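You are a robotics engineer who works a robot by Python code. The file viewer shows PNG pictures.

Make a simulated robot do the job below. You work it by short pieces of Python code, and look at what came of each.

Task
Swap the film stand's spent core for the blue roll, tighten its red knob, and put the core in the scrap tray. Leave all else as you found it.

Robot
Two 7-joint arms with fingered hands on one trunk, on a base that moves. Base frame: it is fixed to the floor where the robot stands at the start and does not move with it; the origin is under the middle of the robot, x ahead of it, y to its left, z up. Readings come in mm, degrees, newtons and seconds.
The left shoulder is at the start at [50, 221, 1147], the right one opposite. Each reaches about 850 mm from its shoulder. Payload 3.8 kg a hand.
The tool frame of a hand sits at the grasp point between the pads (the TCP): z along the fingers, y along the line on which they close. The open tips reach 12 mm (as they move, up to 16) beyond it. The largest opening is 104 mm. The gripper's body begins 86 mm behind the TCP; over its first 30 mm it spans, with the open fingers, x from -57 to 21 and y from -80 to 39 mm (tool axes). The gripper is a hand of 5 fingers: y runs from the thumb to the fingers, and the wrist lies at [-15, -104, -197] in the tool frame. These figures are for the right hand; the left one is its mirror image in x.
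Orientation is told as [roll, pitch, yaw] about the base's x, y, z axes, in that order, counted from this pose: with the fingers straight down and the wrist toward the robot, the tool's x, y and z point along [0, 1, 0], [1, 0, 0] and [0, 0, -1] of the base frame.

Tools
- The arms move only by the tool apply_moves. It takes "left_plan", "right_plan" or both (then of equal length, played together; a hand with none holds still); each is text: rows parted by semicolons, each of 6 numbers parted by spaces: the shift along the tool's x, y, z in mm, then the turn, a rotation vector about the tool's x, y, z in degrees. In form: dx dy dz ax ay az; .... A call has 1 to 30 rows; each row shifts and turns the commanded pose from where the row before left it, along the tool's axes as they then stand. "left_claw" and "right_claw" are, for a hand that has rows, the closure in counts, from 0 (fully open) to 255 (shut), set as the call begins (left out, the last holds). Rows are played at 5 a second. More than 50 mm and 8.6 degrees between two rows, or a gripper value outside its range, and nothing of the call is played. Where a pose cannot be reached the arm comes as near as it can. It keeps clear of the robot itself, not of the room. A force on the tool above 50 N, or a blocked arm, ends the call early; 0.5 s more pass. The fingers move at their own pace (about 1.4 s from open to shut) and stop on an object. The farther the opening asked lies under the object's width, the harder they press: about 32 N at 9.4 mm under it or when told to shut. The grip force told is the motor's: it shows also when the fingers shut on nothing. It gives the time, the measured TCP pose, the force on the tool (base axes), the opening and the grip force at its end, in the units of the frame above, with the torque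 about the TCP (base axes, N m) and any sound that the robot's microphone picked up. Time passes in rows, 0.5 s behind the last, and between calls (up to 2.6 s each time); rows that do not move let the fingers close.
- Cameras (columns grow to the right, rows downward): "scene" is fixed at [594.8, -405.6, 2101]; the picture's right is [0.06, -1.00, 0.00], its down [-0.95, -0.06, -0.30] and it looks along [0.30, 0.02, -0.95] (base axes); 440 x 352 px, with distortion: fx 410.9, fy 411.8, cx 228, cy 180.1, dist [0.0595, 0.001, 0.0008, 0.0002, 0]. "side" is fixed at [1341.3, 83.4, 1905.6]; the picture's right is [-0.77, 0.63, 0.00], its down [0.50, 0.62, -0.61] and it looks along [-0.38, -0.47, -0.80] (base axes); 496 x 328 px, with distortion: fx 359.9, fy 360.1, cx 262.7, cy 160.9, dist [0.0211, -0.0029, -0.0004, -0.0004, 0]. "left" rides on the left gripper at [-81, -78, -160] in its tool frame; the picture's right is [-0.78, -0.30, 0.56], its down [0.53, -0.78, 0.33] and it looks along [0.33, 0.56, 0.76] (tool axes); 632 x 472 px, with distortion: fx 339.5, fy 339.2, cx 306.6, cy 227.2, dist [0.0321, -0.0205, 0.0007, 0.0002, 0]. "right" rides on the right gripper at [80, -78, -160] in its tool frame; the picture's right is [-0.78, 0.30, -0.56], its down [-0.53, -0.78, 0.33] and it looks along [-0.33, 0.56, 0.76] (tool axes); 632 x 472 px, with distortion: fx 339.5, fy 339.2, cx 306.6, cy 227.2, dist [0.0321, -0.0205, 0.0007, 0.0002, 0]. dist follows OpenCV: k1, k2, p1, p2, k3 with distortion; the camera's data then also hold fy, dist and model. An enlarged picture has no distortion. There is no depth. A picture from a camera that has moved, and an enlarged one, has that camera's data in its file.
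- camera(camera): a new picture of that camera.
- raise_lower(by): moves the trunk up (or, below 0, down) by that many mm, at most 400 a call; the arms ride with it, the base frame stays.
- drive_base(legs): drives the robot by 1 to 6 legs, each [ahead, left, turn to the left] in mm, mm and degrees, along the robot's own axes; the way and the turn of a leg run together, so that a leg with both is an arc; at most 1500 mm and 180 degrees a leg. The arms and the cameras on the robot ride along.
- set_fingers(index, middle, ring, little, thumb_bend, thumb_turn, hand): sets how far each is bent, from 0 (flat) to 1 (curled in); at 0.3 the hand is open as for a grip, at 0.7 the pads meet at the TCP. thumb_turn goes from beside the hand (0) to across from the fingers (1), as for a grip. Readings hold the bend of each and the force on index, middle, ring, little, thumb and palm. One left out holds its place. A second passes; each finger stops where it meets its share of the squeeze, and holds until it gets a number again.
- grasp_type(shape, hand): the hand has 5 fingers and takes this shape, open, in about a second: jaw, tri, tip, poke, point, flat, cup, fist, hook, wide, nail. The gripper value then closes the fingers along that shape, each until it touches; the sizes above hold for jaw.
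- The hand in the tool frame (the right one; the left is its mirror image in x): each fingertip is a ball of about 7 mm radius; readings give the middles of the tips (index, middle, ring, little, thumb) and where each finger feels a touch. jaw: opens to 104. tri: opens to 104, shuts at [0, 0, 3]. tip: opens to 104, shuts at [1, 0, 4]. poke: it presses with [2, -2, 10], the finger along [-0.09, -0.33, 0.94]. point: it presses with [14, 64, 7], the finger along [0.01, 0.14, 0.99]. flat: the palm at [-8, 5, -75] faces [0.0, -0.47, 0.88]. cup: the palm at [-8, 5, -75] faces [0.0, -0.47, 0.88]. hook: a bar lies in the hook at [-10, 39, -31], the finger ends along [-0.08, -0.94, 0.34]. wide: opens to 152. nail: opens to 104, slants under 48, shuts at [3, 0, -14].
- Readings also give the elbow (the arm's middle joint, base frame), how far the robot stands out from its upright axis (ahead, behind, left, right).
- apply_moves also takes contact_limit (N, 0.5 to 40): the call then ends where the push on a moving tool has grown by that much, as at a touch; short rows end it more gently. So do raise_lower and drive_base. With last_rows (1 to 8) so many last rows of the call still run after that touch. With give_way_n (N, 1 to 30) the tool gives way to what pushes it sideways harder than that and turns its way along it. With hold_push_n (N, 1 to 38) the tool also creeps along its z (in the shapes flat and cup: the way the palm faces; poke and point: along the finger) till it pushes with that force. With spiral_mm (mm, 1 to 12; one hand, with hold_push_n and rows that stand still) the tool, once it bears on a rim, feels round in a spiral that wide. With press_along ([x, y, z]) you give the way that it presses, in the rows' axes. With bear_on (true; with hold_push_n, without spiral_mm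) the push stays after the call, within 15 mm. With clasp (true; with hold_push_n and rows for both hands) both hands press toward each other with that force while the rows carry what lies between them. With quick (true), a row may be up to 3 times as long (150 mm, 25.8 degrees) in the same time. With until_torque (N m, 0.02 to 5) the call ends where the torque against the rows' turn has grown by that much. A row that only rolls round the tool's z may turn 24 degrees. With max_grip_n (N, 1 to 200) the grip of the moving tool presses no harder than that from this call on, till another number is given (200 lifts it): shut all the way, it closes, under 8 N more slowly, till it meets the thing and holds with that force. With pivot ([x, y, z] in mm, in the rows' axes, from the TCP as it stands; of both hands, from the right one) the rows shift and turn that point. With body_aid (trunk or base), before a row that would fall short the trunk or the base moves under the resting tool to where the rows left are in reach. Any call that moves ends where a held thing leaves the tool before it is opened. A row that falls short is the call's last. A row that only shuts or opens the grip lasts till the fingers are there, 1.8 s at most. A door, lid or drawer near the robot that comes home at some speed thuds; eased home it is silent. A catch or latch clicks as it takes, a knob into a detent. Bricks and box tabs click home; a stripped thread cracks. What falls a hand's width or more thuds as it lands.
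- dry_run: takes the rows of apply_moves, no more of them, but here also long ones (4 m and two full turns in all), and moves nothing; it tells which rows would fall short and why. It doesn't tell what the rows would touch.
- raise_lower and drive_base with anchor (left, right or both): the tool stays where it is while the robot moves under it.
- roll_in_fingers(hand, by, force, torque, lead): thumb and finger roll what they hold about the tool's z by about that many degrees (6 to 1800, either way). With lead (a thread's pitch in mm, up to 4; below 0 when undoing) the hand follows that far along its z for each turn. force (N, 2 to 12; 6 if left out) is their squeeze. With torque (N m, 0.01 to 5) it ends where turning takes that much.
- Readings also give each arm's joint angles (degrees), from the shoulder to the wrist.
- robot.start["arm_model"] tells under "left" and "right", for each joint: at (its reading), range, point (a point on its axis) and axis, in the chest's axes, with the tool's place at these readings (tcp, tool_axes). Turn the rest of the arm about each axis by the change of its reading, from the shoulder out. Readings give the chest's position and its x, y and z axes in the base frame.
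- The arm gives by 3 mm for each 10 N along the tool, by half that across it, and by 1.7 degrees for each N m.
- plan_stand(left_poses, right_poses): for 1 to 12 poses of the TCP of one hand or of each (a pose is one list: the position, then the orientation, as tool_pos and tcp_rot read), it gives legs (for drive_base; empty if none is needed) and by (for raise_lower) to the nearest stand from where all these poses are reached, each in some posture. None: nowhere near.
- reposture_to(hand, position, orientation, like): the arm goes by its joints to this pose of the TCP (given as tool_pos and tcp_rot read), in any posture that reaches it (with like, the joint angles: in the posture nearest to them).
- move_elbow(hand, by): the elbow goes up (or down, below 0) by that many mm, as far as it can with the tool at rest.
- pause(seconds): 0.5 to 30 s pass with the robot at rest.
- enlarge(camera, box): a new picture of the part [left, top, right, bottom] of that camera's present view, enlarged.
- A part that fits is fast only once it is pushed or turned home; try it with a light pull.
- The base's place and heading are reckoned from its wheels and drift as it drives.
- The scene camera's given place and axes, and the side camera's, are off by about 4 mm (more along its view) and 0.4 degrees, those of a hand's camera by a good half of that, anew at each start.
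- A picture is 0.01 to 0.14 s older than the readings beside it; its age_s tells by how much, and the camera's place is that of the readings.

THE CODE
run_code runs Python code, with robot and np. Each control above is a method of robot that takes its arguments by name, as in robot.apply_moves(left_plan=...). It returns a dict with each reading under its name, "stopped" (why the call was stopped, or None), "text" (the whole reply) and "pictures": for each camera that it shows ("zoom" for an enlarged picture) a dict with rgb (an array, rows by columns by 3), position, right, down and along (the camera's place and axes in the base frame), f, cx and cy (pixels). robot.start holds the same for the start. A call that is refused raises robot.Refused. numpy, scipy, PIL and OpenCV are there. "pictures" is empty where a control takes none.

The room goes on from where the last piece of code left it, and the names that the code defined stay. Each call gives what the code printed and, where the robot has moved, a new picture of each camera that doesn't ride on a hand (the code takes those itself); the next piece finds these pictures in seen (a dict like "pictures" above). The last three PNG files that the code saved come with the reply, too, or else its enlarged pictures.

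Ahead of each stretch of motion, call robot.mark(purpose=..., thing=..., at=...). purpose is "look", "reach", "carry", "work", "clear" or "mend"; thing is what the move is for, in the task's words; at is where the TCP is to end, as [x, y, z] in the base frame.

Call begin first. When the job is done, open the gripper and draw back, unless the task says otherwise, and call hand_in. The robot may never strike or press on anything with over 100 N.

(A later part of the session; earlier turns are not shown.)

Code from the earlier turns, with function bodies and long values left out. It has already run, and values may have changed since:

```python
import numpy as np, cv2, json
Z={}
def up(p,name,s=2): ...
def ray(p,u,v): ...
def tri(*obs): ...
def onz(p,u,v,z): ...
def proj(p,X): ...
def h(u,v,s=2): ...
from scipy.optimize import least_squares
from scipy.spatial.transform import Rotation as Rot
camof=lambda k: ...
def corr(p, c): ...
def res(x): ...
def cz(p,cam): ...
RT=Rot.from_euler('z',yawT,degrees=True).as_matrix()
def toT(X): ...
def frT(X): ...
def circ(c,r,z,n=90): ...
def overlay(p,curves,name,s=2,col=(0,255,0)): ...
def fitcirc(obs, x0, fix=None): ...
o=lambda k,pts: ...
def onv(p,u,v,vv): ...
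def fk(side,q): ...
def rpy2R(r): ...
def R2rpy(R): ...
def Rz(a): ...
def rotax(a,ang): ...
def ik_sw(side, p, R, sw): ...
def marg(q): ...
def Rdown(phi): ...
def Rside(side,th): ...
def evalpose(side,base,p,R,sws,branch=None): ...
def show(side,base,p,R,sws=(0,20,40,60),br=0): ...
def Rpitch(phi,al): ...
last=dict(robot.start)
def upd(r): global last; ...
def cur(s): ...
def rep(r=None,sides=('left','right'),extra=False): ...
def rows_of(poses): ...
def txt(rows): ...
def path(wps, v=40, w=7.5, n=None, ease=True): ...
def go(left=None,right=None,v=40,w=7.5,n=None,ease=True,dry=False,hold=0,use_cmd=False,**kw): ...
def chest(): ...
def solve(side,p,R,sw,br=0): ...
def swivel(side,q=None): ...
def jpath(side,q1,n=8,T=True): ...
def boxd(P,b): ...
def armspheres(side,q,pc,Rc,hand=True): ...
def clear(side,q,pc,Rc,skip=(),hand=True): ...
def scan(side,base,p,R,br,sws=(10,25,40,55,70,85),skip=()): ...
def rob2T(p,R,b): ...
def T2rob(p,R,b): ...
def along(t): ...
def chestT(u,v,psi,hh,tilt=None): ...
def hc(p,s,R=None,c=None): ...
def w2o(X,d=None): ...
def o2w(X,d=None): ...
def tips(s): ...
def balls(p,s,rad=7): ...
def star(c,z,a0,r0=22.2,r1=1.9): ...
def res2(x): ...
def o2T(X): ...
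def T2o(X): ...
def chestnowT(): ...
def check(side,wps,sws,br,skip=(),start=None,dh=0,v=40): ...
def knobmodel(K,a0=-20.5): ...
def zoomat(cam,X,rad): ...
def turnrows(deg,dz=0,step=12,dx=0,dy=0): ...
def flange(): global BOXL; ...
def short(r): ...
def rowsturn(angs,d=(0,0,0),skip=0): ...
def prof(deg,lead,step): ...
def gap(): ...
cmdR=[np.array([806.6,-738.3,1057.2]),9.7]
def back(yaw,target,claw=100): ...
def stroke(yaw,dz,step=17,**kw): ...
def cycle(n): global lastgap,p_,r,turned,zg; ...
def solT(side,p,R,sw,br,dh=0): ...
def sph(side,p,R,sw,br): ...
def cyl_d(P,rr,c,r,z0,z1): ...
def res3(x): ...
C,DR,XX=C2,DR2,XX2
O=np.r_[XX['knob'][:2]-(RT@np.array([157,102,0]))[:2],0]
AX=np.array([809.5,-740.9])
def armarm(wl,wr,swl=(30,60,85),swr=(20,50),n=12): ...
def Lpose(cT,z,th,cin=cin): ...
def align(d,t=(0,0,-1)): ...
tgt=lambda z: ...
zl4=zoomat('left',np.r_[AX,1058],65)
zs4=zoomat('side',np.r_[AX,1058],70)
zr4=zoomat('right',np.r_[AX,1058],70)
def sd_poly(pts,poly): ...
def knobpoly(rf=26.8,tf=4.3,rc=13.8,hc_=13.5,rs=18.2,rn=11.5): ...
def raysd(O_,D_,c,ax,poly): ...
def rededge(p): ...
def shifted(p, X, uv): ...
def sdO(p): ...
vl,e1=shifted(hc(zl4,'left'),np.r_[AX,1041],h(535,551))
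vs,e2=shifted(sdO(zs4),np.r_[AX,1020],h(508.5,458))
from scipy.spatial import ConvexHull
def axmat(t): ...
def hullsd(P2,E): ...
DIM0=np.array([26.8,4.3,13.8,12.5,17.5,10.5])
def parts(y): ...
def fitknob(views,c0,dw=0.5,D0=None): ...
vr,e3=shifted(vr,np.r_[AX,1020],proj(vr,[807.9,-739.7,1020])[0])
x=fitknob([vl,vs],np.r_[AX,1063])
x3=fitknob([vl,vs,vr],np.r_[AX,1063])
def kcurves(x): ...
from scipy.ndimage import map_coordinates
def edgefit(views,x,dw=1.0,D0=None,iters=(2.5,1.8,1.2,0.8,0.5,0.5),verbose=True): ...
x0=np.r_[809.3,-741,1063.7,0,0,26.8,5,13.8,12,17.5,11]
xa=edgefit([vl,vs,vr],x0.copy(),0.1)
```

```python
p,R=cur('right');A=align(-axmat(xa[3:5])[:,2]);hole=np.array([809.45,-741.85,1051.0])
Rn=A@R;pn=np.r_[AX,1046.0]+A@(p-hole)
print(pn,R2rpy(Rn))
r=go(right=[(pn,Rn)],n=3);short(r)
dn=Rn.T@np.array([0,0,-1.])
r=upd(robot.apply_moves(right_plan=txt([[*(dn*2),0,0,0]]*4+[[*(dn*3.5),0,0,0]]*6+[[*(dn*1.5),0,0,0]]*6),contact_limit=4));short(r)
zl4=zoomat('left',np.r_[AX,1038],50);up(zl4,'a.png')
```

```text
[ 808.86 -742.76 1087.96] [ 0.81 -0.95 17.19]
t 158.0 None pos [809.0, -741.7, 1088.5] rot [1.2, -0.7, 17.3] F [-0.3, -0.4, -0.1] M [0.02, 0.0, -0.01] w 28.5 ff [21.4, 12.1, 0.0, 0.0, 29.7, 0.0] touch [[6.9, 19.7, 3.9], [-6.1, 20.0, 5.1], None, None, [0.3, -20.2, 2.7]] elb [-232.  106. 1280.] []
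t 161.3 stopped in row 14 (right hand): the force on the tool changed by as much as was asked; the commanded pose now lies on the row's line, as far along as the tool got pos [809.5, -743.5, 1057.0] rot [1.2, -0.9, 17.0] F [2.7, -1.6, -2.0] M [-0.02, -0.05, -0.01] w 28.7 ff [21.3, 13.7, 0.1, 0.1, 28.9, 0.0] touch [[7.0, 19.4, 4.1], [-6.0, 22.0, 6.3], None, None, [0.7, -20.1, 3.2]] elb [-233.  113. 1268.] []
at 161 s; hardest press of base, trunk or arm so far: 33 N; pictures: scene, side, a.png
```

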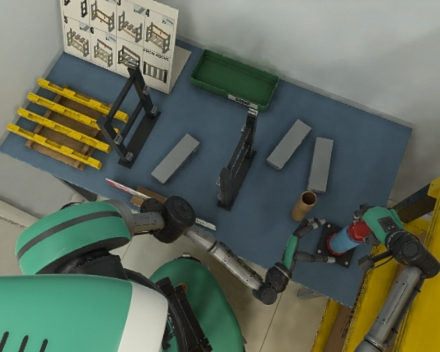

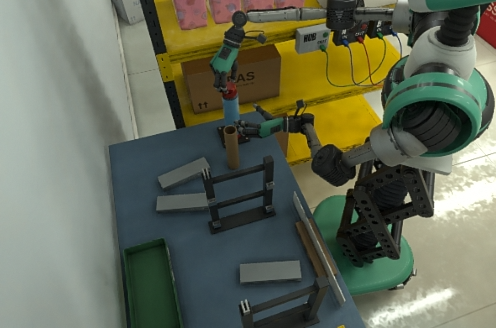

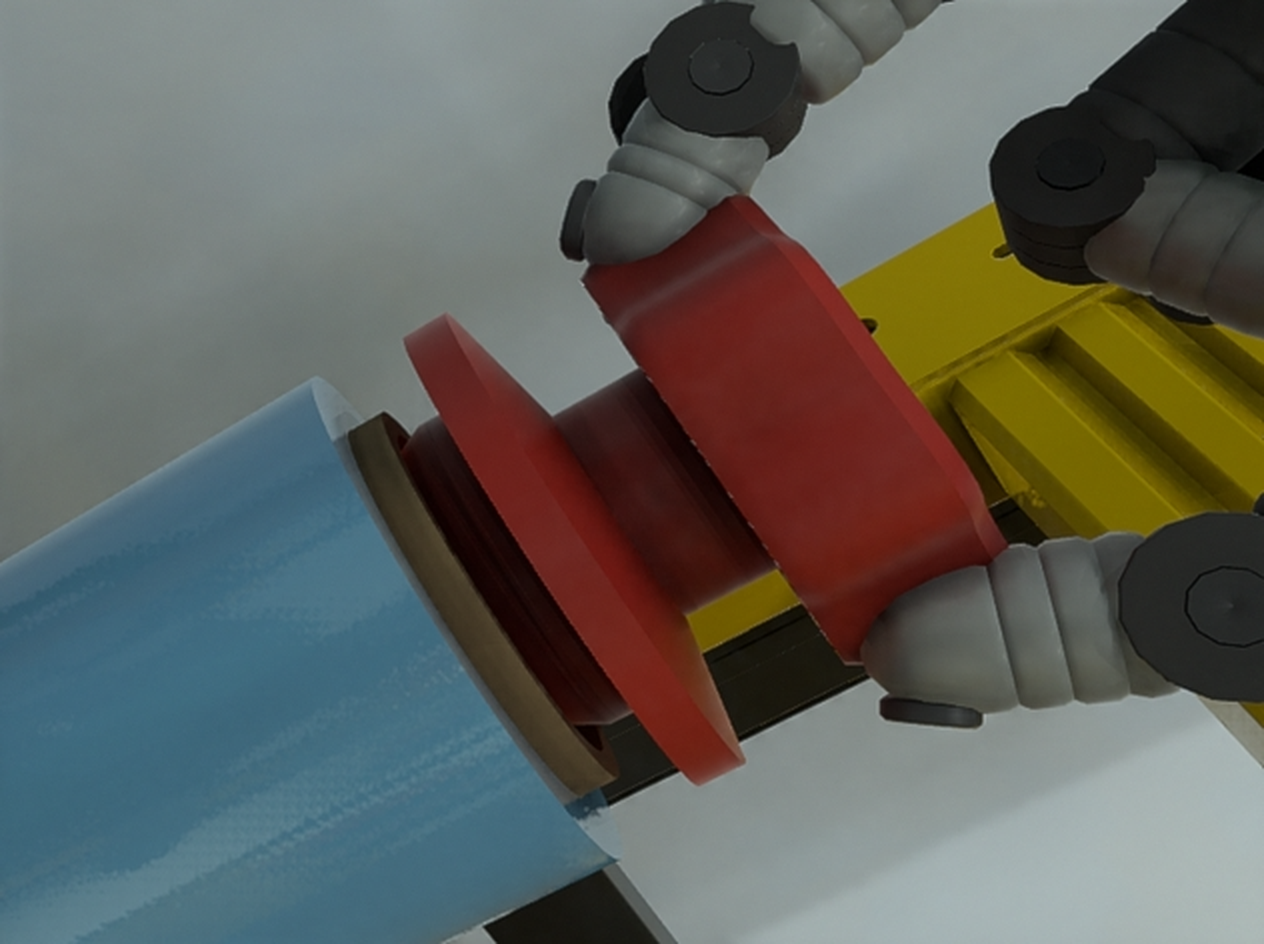

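```python
p,R=cur('right');c_=p+[0.5,1.8,0]
angs=prof(128,[],14);acc=np.r_[0,0,np.cumsum(angs)];poses=[]
for i,a in enumerate(acc):
    sh=np.array([0.8,-0.7,-3.0])*min(i,2)/2+[0,0,-a/360*1.5];A=Rz(-a);poses.append((c_+A@(p-c_)+sh,A@R))
rows=rows_of(poses);print(np.abs(rows).max(0))
robot.mark(purpose='work',thing='red knob (screw on)',at=[809.5,-741.5,1055])
try:
    r=upd(robot.apply_moves(right_plan=txt(rows),until_torque=0.3))
except robot.Refused as e:
    print('refused',e)
    angs=prof(128,[],8.3);acc=np.r_[0,0,np.cumsum(angs)];poses=[]
    for i,a in enumerate(acc):
        sh=np.array([0.8,-0.7,-3.0])*min(i,2)/2+[0,0,-a/360*1.5];A=Rz(-a);poses.append((c_+A@(p-c_)+sh,A@R))
    r=upd(robot.apply_moves(right_plan=txt(rows_of(poses)),until_torque=0.3))
short(r);print([ (k,r[k]) for k in r if k not in robot.start and 'touch' not in k])
zl5=zoomat('left',np.r_[AX,1038],50);up(zl5,'a.png')
def gap2(p):
    im=p['rgb'].astype(float);q=hc(p,'left')
    c=AX+np.array([-1.2,-0.8]);d=q['position'][:2]-c;a0=np.arctan2(d[1],d[0]);out=[]
    for da in (-0.5,-0.25,0,0.25,0.5):
        zs=np.arange(1012,1045,0.05);res_=[]
        for rr in (21.8,27):
            X=np.c_[np.full(len(zs),c[0]+rr*np.cos(a0+da)),np.full(len(zs),c[1]+rr*np.sin(a0+da)),zs]
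            uv=proj(q,X);col=np.stack([map_coordinates(im[...,k],[uv[:,1],uv[:,0]],order=1) for k in range(3)],1)
            if rr<25:
                g=np.gradient(col[:,1]);m=(zs>1018)&(zs<1023);res_.append(zs[m][g[m].argmin()])
            else:
                g=np.gradient(np.convolve(col[:,0],np.ones(5)/5,'same'));m=(zs>1018.5)&(zs<1029.5);res_.append(zs[m][g[m].argmax()])
        out.append(res_)
    out=np.array(out);return np.median(out,0).round(2),round(float(np.median(out[:,1]-out[:,0])),2)
print(gap2(zl4),gap2(zl5))
```

```text
[ 0.48  0.32  1.52  0.27  0.2  12.8 ]
t 164.1 None pos [808.4, -739.4, 1056.0] rot [1.5, -1.1, -111.0] F [-2.1, -1.0, 5.7] M [0.02, -0.01, 0.02] w 28.8 ff [21.7, 11.5, 0.0, 0.0, 29.7, 0.1] touch [[7.3, 20.3, 4.4], [-6.8, 20.7, 5.4], None, None, [1.7, -20.2, 2.8]] elb [-192.  162. 1272.] []
[("right joints allow a turn about the tool's z of", [20.0, -140.0]), ('hardest press of base, trunk or arm so far', '33 N'), ('stops so far', 1)]
(array([1019.3 , 1025.45]), 6.15) (array([1019.05, 1024.8 ]), 5.7)
at 164 s; hardest press of base, trunk or arm so far: 33 N; pictures: scene, side, a.png
```

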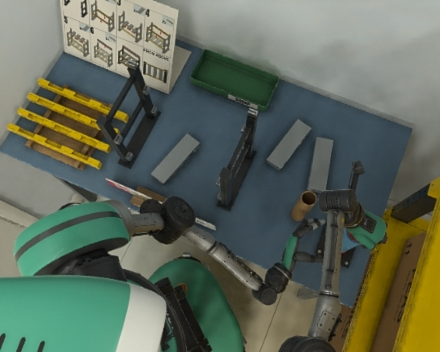

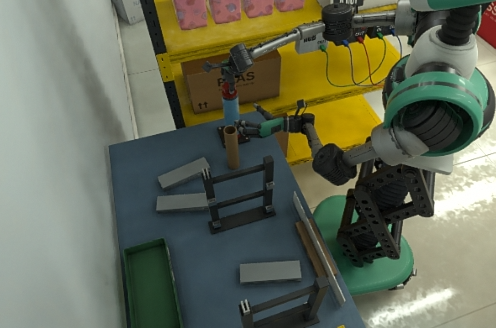

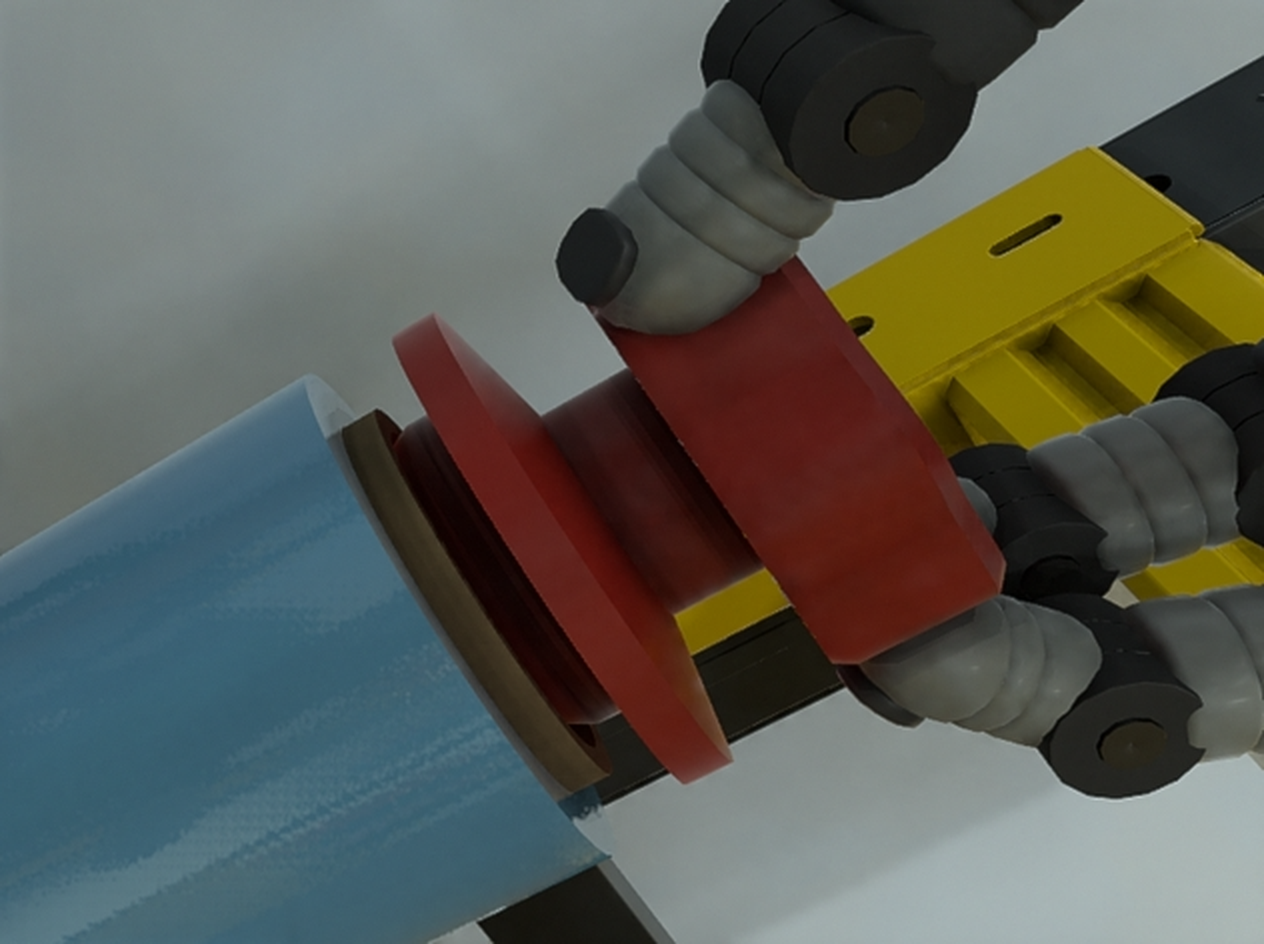

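```python
AXR=np.array([809.6,-741.8])
p,R=cur('right');pc_=np.array([809.6,-738.9,1052.6]);y0=last['right_tcp_rot'][2]
angs=prof(19-y0,[.5,2],20);acc=np.r_[0,np.cumsum(angs)];tilt=Rot.from_matrix(R@Rdown(y0).T).as_rotvec();poses=[]
tg=np.r_[AXR,1055.0]
for a in acc:
    t=max(0,(a-2.5)/(acc[-1]-2.5));poses.append((pc_+(tg-pc_)*t,Rot.from_rotvec(tilt*(1-t)).as_matrix()@Rdown(y0+a)))
r=upd(robot.apply_moves(right_plan=txt(rows_of(poses)),right_claw=100));short(r)
cmdR[0]=cur('right')[0];cmdR[1]=last['right_tcp_rot'][2]
BOXL=None
def lookgap():
    global BOXL
    if BOXL is None:
        p=robot.camera(camera='left')['pictures']['left'];u,v=proj(p,np.r_[AX,1034])[0];BOXL=[round(u-96),round(v-72),round(u+96),round(v+72)]
    p=robot.enlarge(camera='left',box=BOXL)['pictures']['zoom'];return gap2(p),p
screwed=128
r=stroke(-113,1.5,until_torque=0.2);short(r);screwed+=132
g,p_=lookgap();print(screwed,g)
for i in range(6):
    if r['stopped']:break
    r=back(19,[*AXR,1049.3+g[1]])
    if r['stopped']:short(r);break
    r=stroke(-113,1.5,until_torque=0.2);short(r);screwed+=132
    g,p_=lookgap();print(screwed,g)
up(p_,'a.png')
```

```text
t 167.9 None pos [809.7, -742.4, 1054.9] rot [0.2, 0.0, 19.0] F [-1.1, -0.9, 0.3] M [-0.02, -0.02, -0.02] w 63.4 ff [0.1, 0.0, 0.0, 0.0, 0.0, 0.1] touch None elb [-228.  116. 1266.] []
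t 171.6 None pos [808.3, -740.5, 1054.2] rot [0.0, 0.1, -112.9] F [-3.2, 4.4, -0.5] M [0.04, -0.01, 0.07] w 28.4 ff [16.5, 14.3, 0.0, 0.0, 31.2, 0.1] touch [[7.9, 18.8, 3.3], [-7.8, 19.4, 5.7], None, None, [-1.1, -21.0, 1.7]] elb [-180.  175. 1278.] []
260 (array([1019.15, 1024.4 ]), 5.25)
t 178.3 None pos [808.5, -741.9, 1053.9] rot [0.1, 0.1, -113.0] F [-3.2, 3.8, 0.6] M [-0.04, 0.01, 0.01] w 29.3 ff [17.3, 13.1, 0.0, 0.0, 30.4, 0.0] touch [[9.1, 18.2, 4.0], [-7.2, 19.6, 4.0], None, None, [-0.6, -19.9, 1.6]] elb [-182.  174. 1280.] []
392 (array([1019.1, 1023.8]), 4.7)
t 185.0 None pos [809.3, -741.3, 1052.3] rot [-0.1, 0.1, -113.3] F [2.2, -1.8, 3.4] M [-0.07, -0.01, 0.01] w 29.1 ff [15.8, 15.5, 0.0, 0.1, 31.3, 0.0] touch [[9.1, 19.7, 4.5], [-9.5, 20.0, 4.3], None, None, [0.4, -20.7, 2.7]] elb [-180.  174. 1282.] []
524 (array([1019.1, 1023.2]), 4.1)
t 192.0 None pos [810.2, -740.8, 1052.4] rot [0.0, 0.0, -113.4] F [2.9, -1.3, 2.3] M [-0.04, 0.01, 0.0] w 30.3 ff [14.0, 15.8, 0.0, 0.1, 30.0, 0.0] touch [[8.6, 20.4, 4.2], [-7.6, 19.7, 4.3], None, None, [-1.0, -20.9, 3.6]] elb [-179.  176. 1284.] []
656 (array([1019.2 , 1022.75]), 3.55)
t 198.9 None pos [810.4, -741.6, 1052.4] rot [-0.3, 0.1, -113.5] F [3.5, -1.7, 0.8] M [0.01, 0.0, 0.04] w 31.1 ff [15.3, 17.1, 0.0, 0.0, 29.0, 0.0] touch [[6.2, 20.6, 3.2], [-8.4, 18.6, 4.2], None, None, [-0.8, -20.3, 2.9]] elb [-178.  177. 1287.] []
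788 (array([1019.1 , 1022.15]), 3.05)
t 204.7 None pos [809.7, -741.1, 1052.2] rot [0.1, 0.4, -113.3] F [4.0, -0.3, 0.5] M [0.03, -0.02, 0.06] w 32.0 ff [11.4, 10.4, 0.1, 0.0, 20.7, 0.1] touch [[7.0, 20.1, 3.3], [-7.7, 19.1, 3.0], None, None, [-1.3, -22.1, 3.5]] elb [-177.  175. 1288.] []
920 (array([1019.15, 1021.65]), 2.5)
t 211.7 None pos [808.5, -741.6, 1051.1] rot [0.2, -0.1, -113.1] F [-2.1, 3.1, 2.0] M [0.04, 0.04, 0.05] w 29.7 ff [16.1, 15.7, 0.0, 0.0, 29.7, 0.1] touch [[7.6, 19.5, 4.2], [-5.9, 19.7, 5.5], None, None, [0.1, -22.1, 3.1]] elb [-181.  172. 1293.] []
1052 (array([1020.55, 1022.55]), 2.0)
at 212 s; hardest press of base, trunk or arm so far: 33 N; pictures: scene, side, a.png
```

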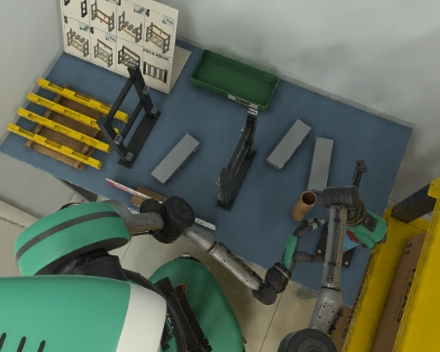

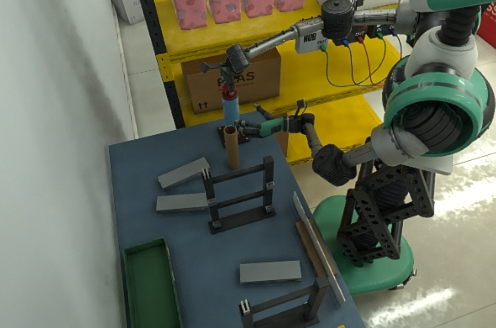

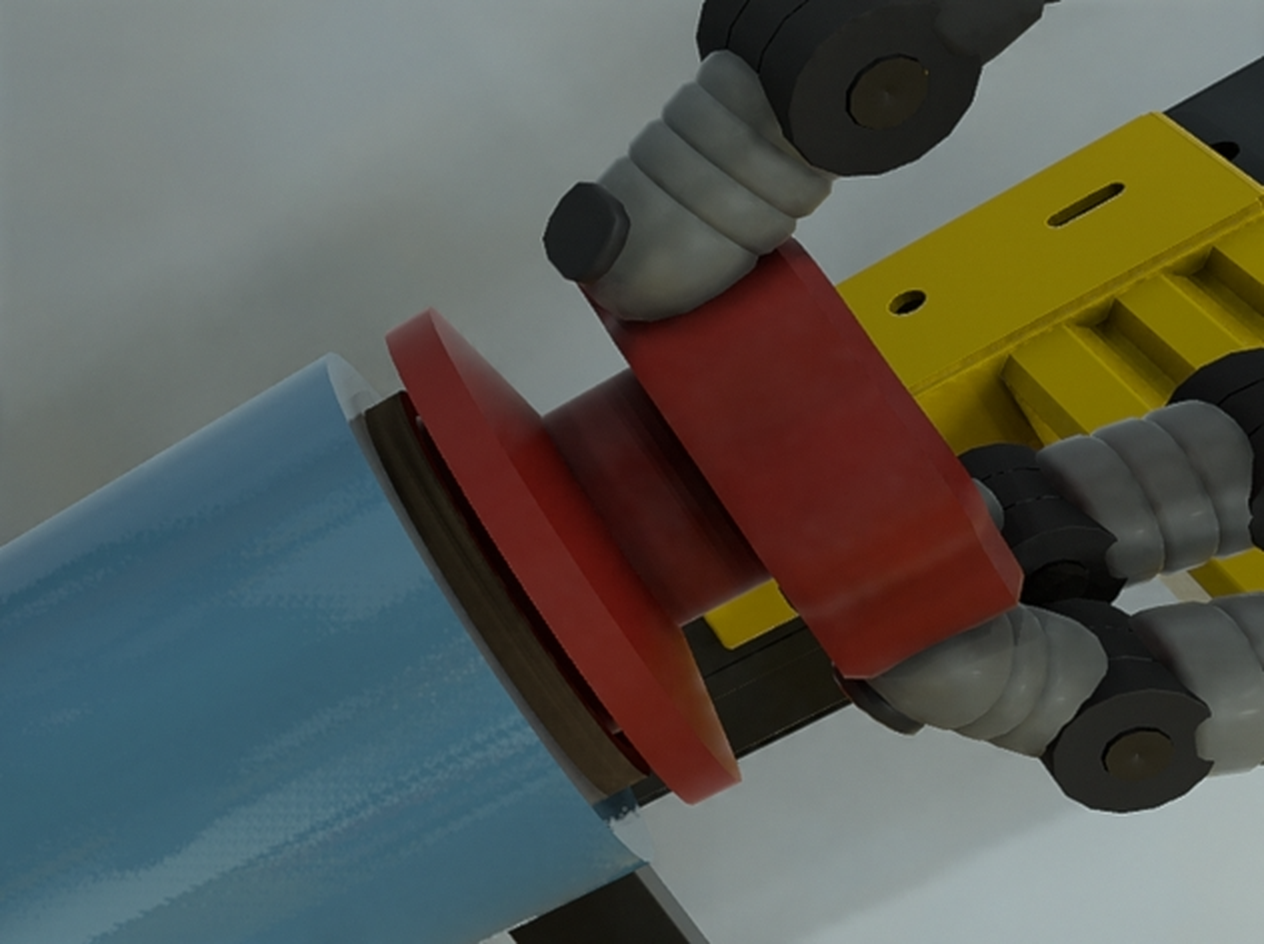

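```python
gp=2.0
for i in range(5):
    r=back(19,[*AXR,1049.5+gp])
    if r['stopped']:short(r);break
    r=stroke(-113,1.2,step=17 if gp>1.2 else 10,until_torque=0.2);short(r);screwed+=19-r['right_tcp_rot'][2];gp=max(gp-0.55,0)
    g,p_=lookgap();print(round(screwed),g)
    if r['stopped']:break
up(p_,'a.png');print(r['text'][-400:])
```

```text
t 218.4 None pos [808.9, -739.6, 1051.4] rot [0.0, -0.4, -112.8] F [-0.6, 4.2, 0.2] M [0.05, -0.02, 0.02] w 29.8 ff [16.5, 13.1, 0.0, 0.0, 30.2, 0.0] touch [[9.8, 18.8, 3.9], [-6.2, 20.5, 5.2], None, None, [-0.8, -21.1, 3.4]] elb [-177.  172. 1291.] []
1184 (array([1020.5, 1022. ]), 1.5)
t 224.7 None pos [810.5, -741.4, 1050.8] rot [-0.1, 0.0, -113.1] F [-1.3, -0.3, 0.6] M [0.02, 0.05, 0.04] w 29.7 ff [15.7, 15.2, 0.0, 0.1, 30.9, 0.1] touch [[8.0, 19.1, 4.0], [-9.3, 21.0, 4.6], None, None, [-0.9, -20.7, 3.0]] elb [-177.  176. 1291.] []
1316 (array([1019.4, 1020.4]), 1.0)
t 232.1 None pos [809.3, -741.7, 1051.9] rot [0.0, 0.1, -113.2] F [3.2, 0.6, 0.1] M [-0.02, 0.01, 0.02] w 28.5 ff [15.1, 16.2, 0.0, 0.1, 32.6, 0.0] touch [[8.2, 20.5, 3.9], [-8.0, 19.2, 3.9], None, None, [-0.1, -21.3, 2.2]] elb [-178.  177. 1295.] []
1448 (array([1018.9, 1019.8]), 0.9)
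t 239.5 stopped in row 16 (right hand): the torque grew by the amount asked; the commanded pose is now the measured one pos [809.9, -741.2, 1050.3] rot [-0.1, 0.2, -112.4] F [-0.4, 0.1, 0.9] M [-0.03, 0.01, 0.18] w 29.7 ff [13.6, 16.9, 0.0, 0.1, 30.7, 0.0] touch [[9.3, 20.0, 4.0], [-6.6, 18.8, 4.1], None, None, [-2.5, -20.4, 3.2]] elb [-177.  171. 1293.] []
1580 (array([1019.  , 1019.25]), 0.25)
00.0, 57.0]
robot x, y, heading: [512.9, -208.9, -58.6]
stands out: [656.0, 318.0, 306.0, 329.0]
chest position: [502.0, -183.3, 1329.9]
chest axes: [[0.5182, -0.8552, -0.0096], [0.8552, 0.5183, 0.0], [0.005, -0.0083, 1.0]]
hardest press of base, trunk or arm so far: 33 N
stops so far: 1
stopped in row 16 (right hand): the torque grew by the amount asked; the commanded pose is now the measured one
at 240 s; hardest press of base, trunk or arm so far: 33 N; pictures: scene, side, a.png
```

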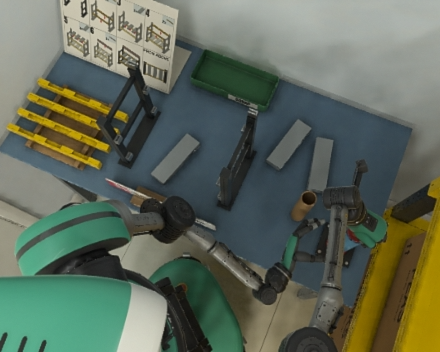

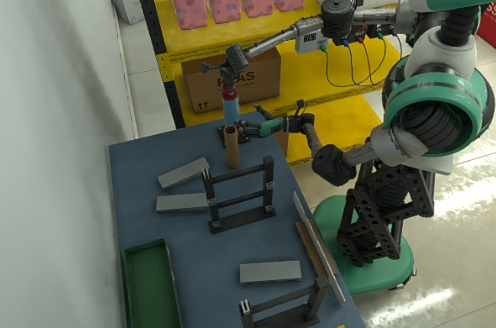

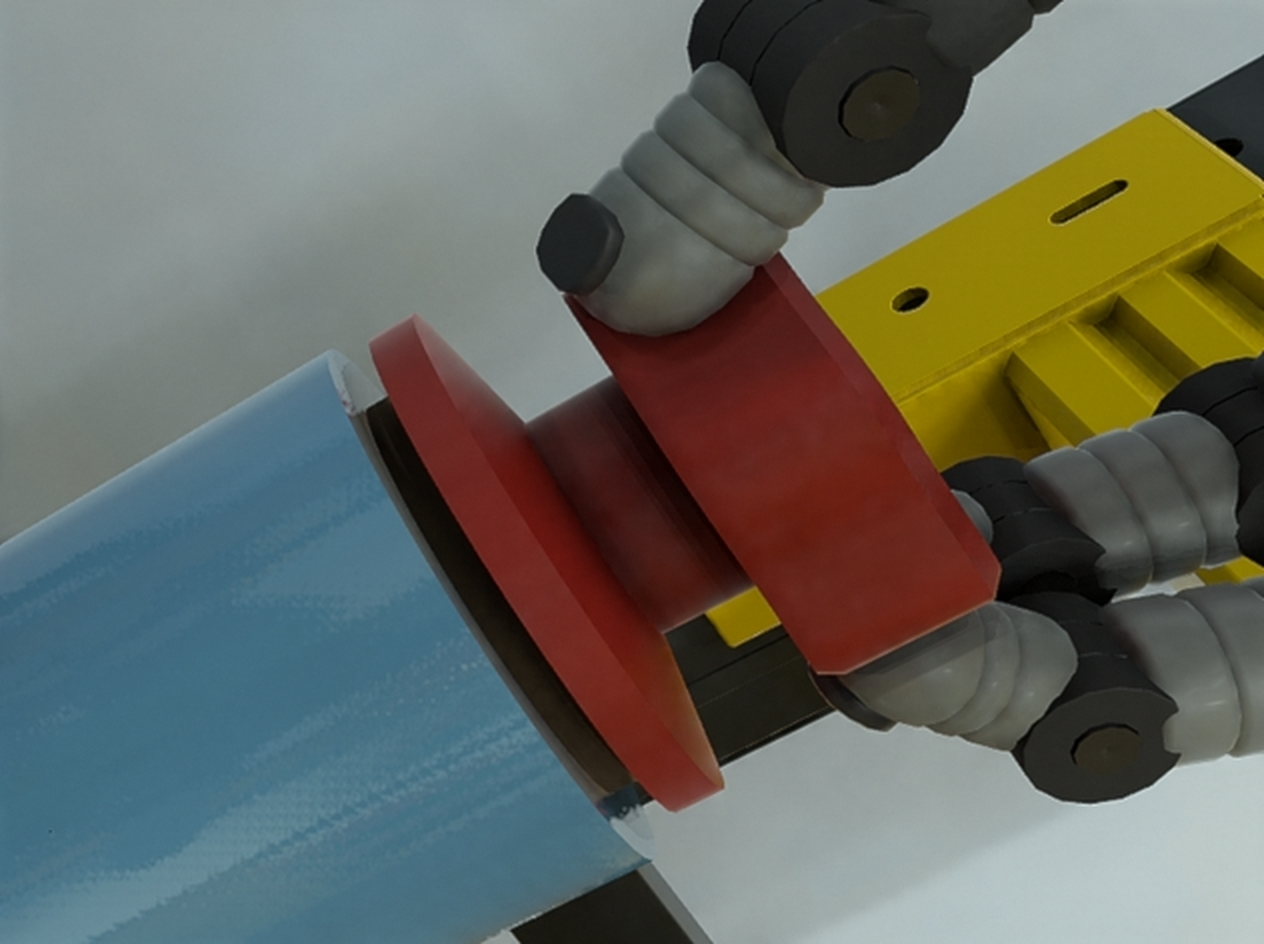

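```python
cmdR[0]=cur('right')[0];cmdR[1]=last['right_tcp_rot'][2]
r=back(-20,[*AXR,1049.8]);short(r)
robot.mark(purpose='work',thing='red knob (tighten)',at=[AXR[0],AXR[1],1049.8])
r=upd(robot.apply_moves(right_plan='0 0 0 0 0 0',right_claw=255));short(r)
if r['right_grip_force']<28: r=upd(robot.pause(seconds=0.5));short(r)
za0=zoomat('right',np.r_[AX,1045],50);q0=hc(za0,'right')
r=upd(robot.apply_moves(right_plan=txt([[0,0,0.02,0,0,4]]*15),until_torque=0.45));short(r)
za1=zoomat('right',np.r_[AX,1045],50);q1_=hc(za1,'right')
overlay(q0,[star(AX,1053.5,-20.5)],'a.png');overlay(q1_,[star(AX,1053.5,-20.5)],'b.png')
```

```text
t 241.7 None pos [809.8, -742.2, 1049.6] rot [0.0, -0.1, -19.9] F [0.0, -0.9, 0.0] M [-0.02, 0.01, 0.02] w 63.0 ff [0.0, 0.0, 0.0, 0.0, 0.0, 0.1] touch None elb [-274.   72. 1289.] []
t 243.6 None pos [808.5, -744.4, 1047.8] rot [0.1, -0.3, -20.2] F [-0.4, -1.4, 0.2] M [0.02, -0.01, 0.01] w 29.4 ff [15.4, 14.6, 0.1, 0.0, 28.5, 0.0] touch [[9.4, 18.8, 4.2], [-5.9, 19.6, 3.2], None, None, [1.0, -21.6, 2.7]] elb [-275.   73. 1286.] []
t 245.9 stopped in row 6 (right hand): the torque grew by the amount asked; the commanded pose is now the measured one pos [808.2, -744.4, 1047.8] rot [0.3, -0.2, -39.3] F [-1.5, -1.0, -0.6] M [-0.04, -0.01, 0.55] w 25.9 ff [22.0, 14.2, 0.1, 0.1, 35.5, 0.0] touch [[8.3, 19.3, 4.2], [-5.9, 18.0, 4.3], None, None, [-0.2, -23.6, 1.2]] elb [-270.   72. 1298.] []
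at 246 s; hardest press of base, trunk or arm so far: 33 N; pictures: scene, side, a.png, b.png
```

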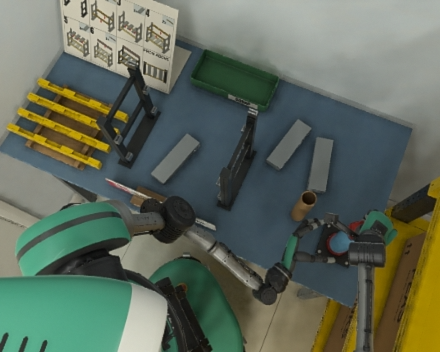

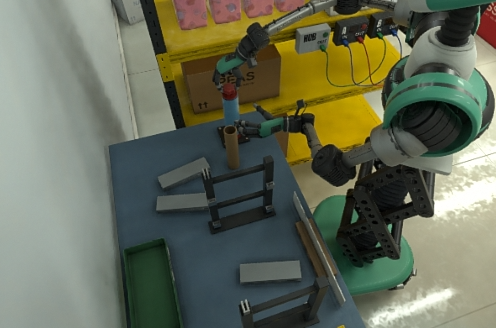

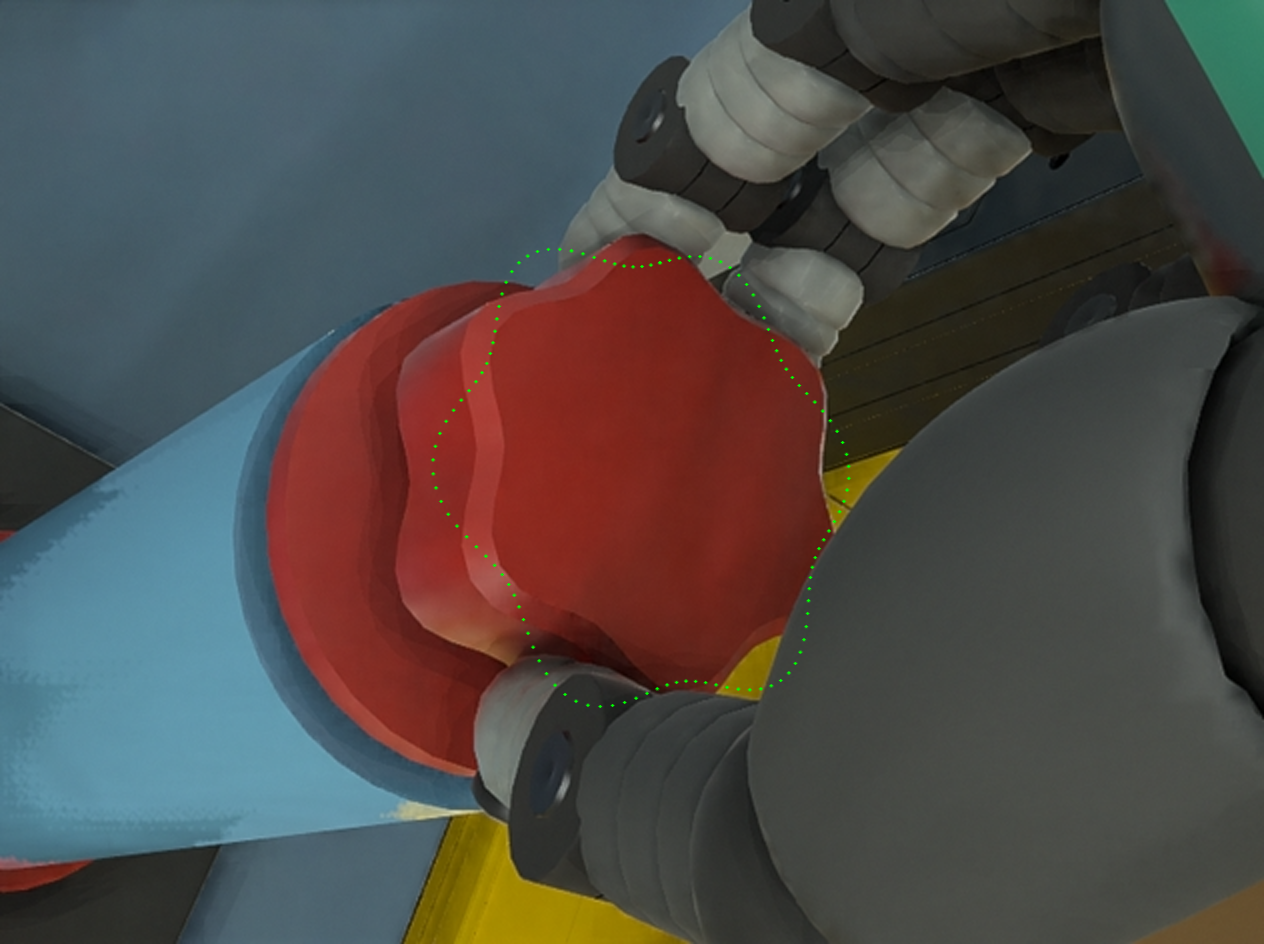

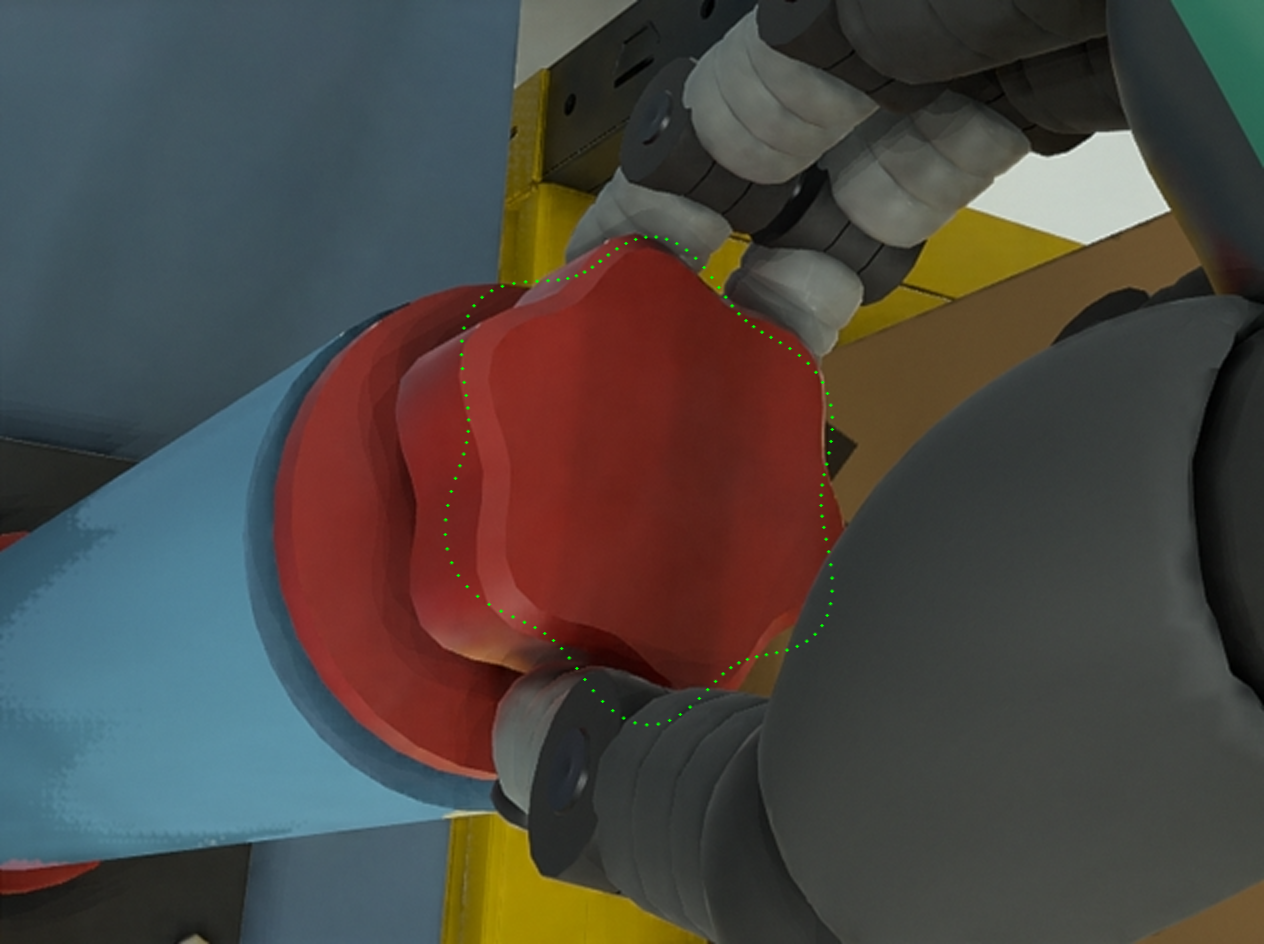

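```python
r=upd(robot.apply_moves(right_plan=txt([[0,0,0,0,0,2]]*4),until_torque=0.2));short(r);print([(k,r[k]) for k in r if k not in robot.start and 'touch' not in k])
za1=zoomat('right',np.r_[AX,1045],50);q1_=hc(za1,'right')
overlay(q1_,[star(AX,1053.5,-20.5)],'b.png');g,p_=lookgap();print(g);up(p_,'a.png')
```

```text
t 246.9 None pos [808.3, -744.0, 1047.8] rot [0.4, -0.2, -46.4] F [-2.8, -1.9, -0.2] M [-0.01, -0.04, 0.7] w 25.9 ff [22.0, 15.1, 0.1, 0.1, 37.9, 0.1] touch [[8.5, 20.0, 4.2], [-5.4, 17.5, 3.9], None, None, [-0.8, -23.2, 1.2]] elb [-265.   75. 1298.] []
[("right joints allow a turn about the tool's z of", [80.0, -70.0]), ('hardest press of base, trunk or arm so far', '33 N'), ('stops so far', 1)]
(array([1018.85, 1019.2 ]), 0.35)
at 247 s; hardest press of base, trunk or arm so far: 33 N; pictures: scene, side, b.png, a.png
```

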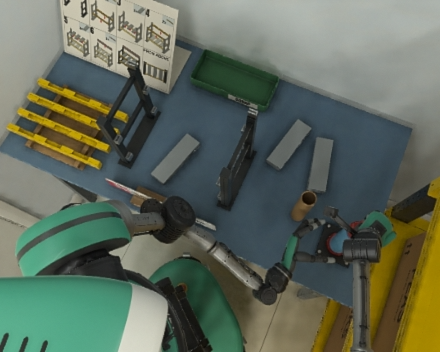

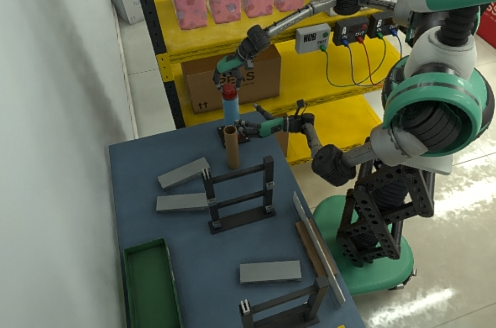

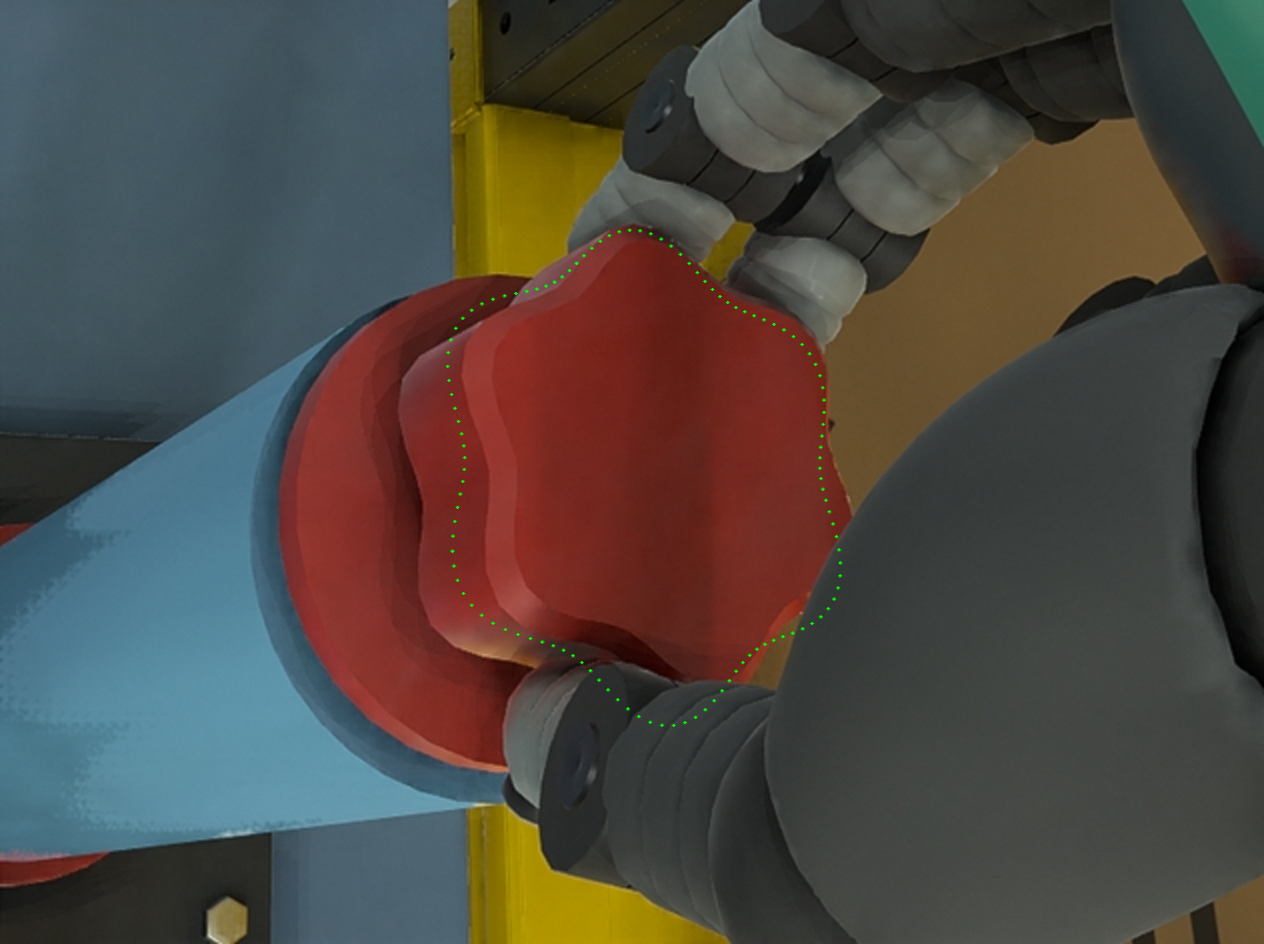

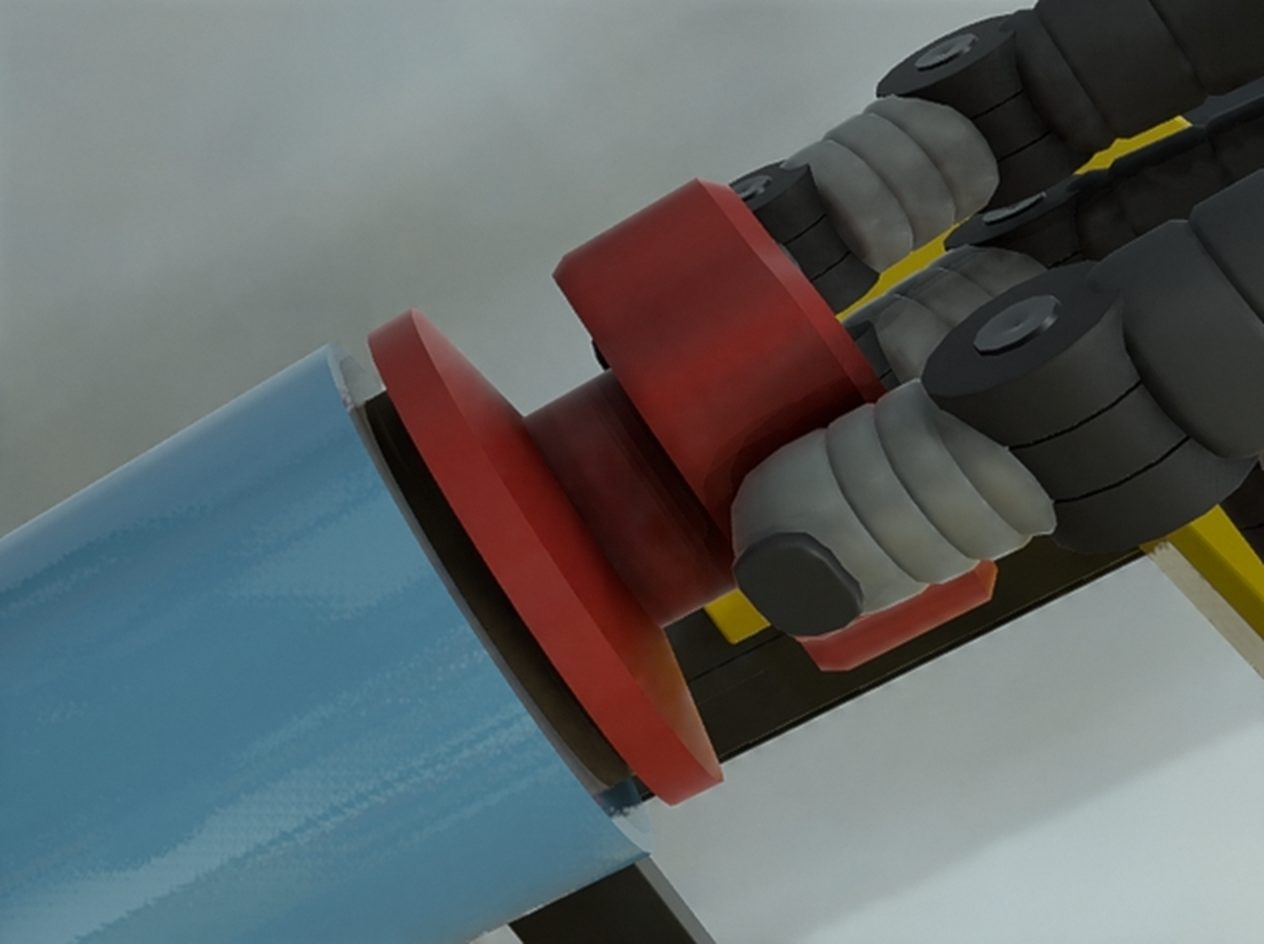

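```python
zt1=robot.enlarge(camera='side',box=[290,90,470,310])['pictures']['zoom'];up(zt1,'a.png',3)
zt2=robot.enlarge(camera='scene',box=[120,225,280,352])['pictures']['zoom'];up(zt2,'b.png',2)
toT=lambda X:(RT.T@(np.array(X,float)-O)).round(1)
sc_t=cz(Z['sc_tray'],'scene');sd_t=cz(Z['sd_tray'],'side')
for a,b in [((357,165),(228,141)),((315,270),(484,66))]:
    t_=tri((sc_t,*a),(sd_t,*h(*b)));print(toT(t_[0]),t_[1])
def rect(u0,u1,v0,v1,z):
    c=[(u0,v0),(u1,v0),(u1,v1),(u0,v1),(u0,v0)];return np.array([frT([a[0]+(b[0]-a[0])*t,a[1]+(b[1]-a[1])*t,z]) for a,b in zip(c[:-1],c[1:]) for t in np.linspace(0,1,40)])
rr_=[rect(493,620,483,775,841),rect(499,614,489,769,802)]
overlay(sc_t,rr_,'c.png',3)
```

```text
[617.8 488.9 844.4] [0.3, 0.3]
[496.8 484.3 836.7] [1.1, 1.1]
at 247 s; hardest press of base, trunk or arm so far: 33 N; pictures: a.png, b.png, c.png
```

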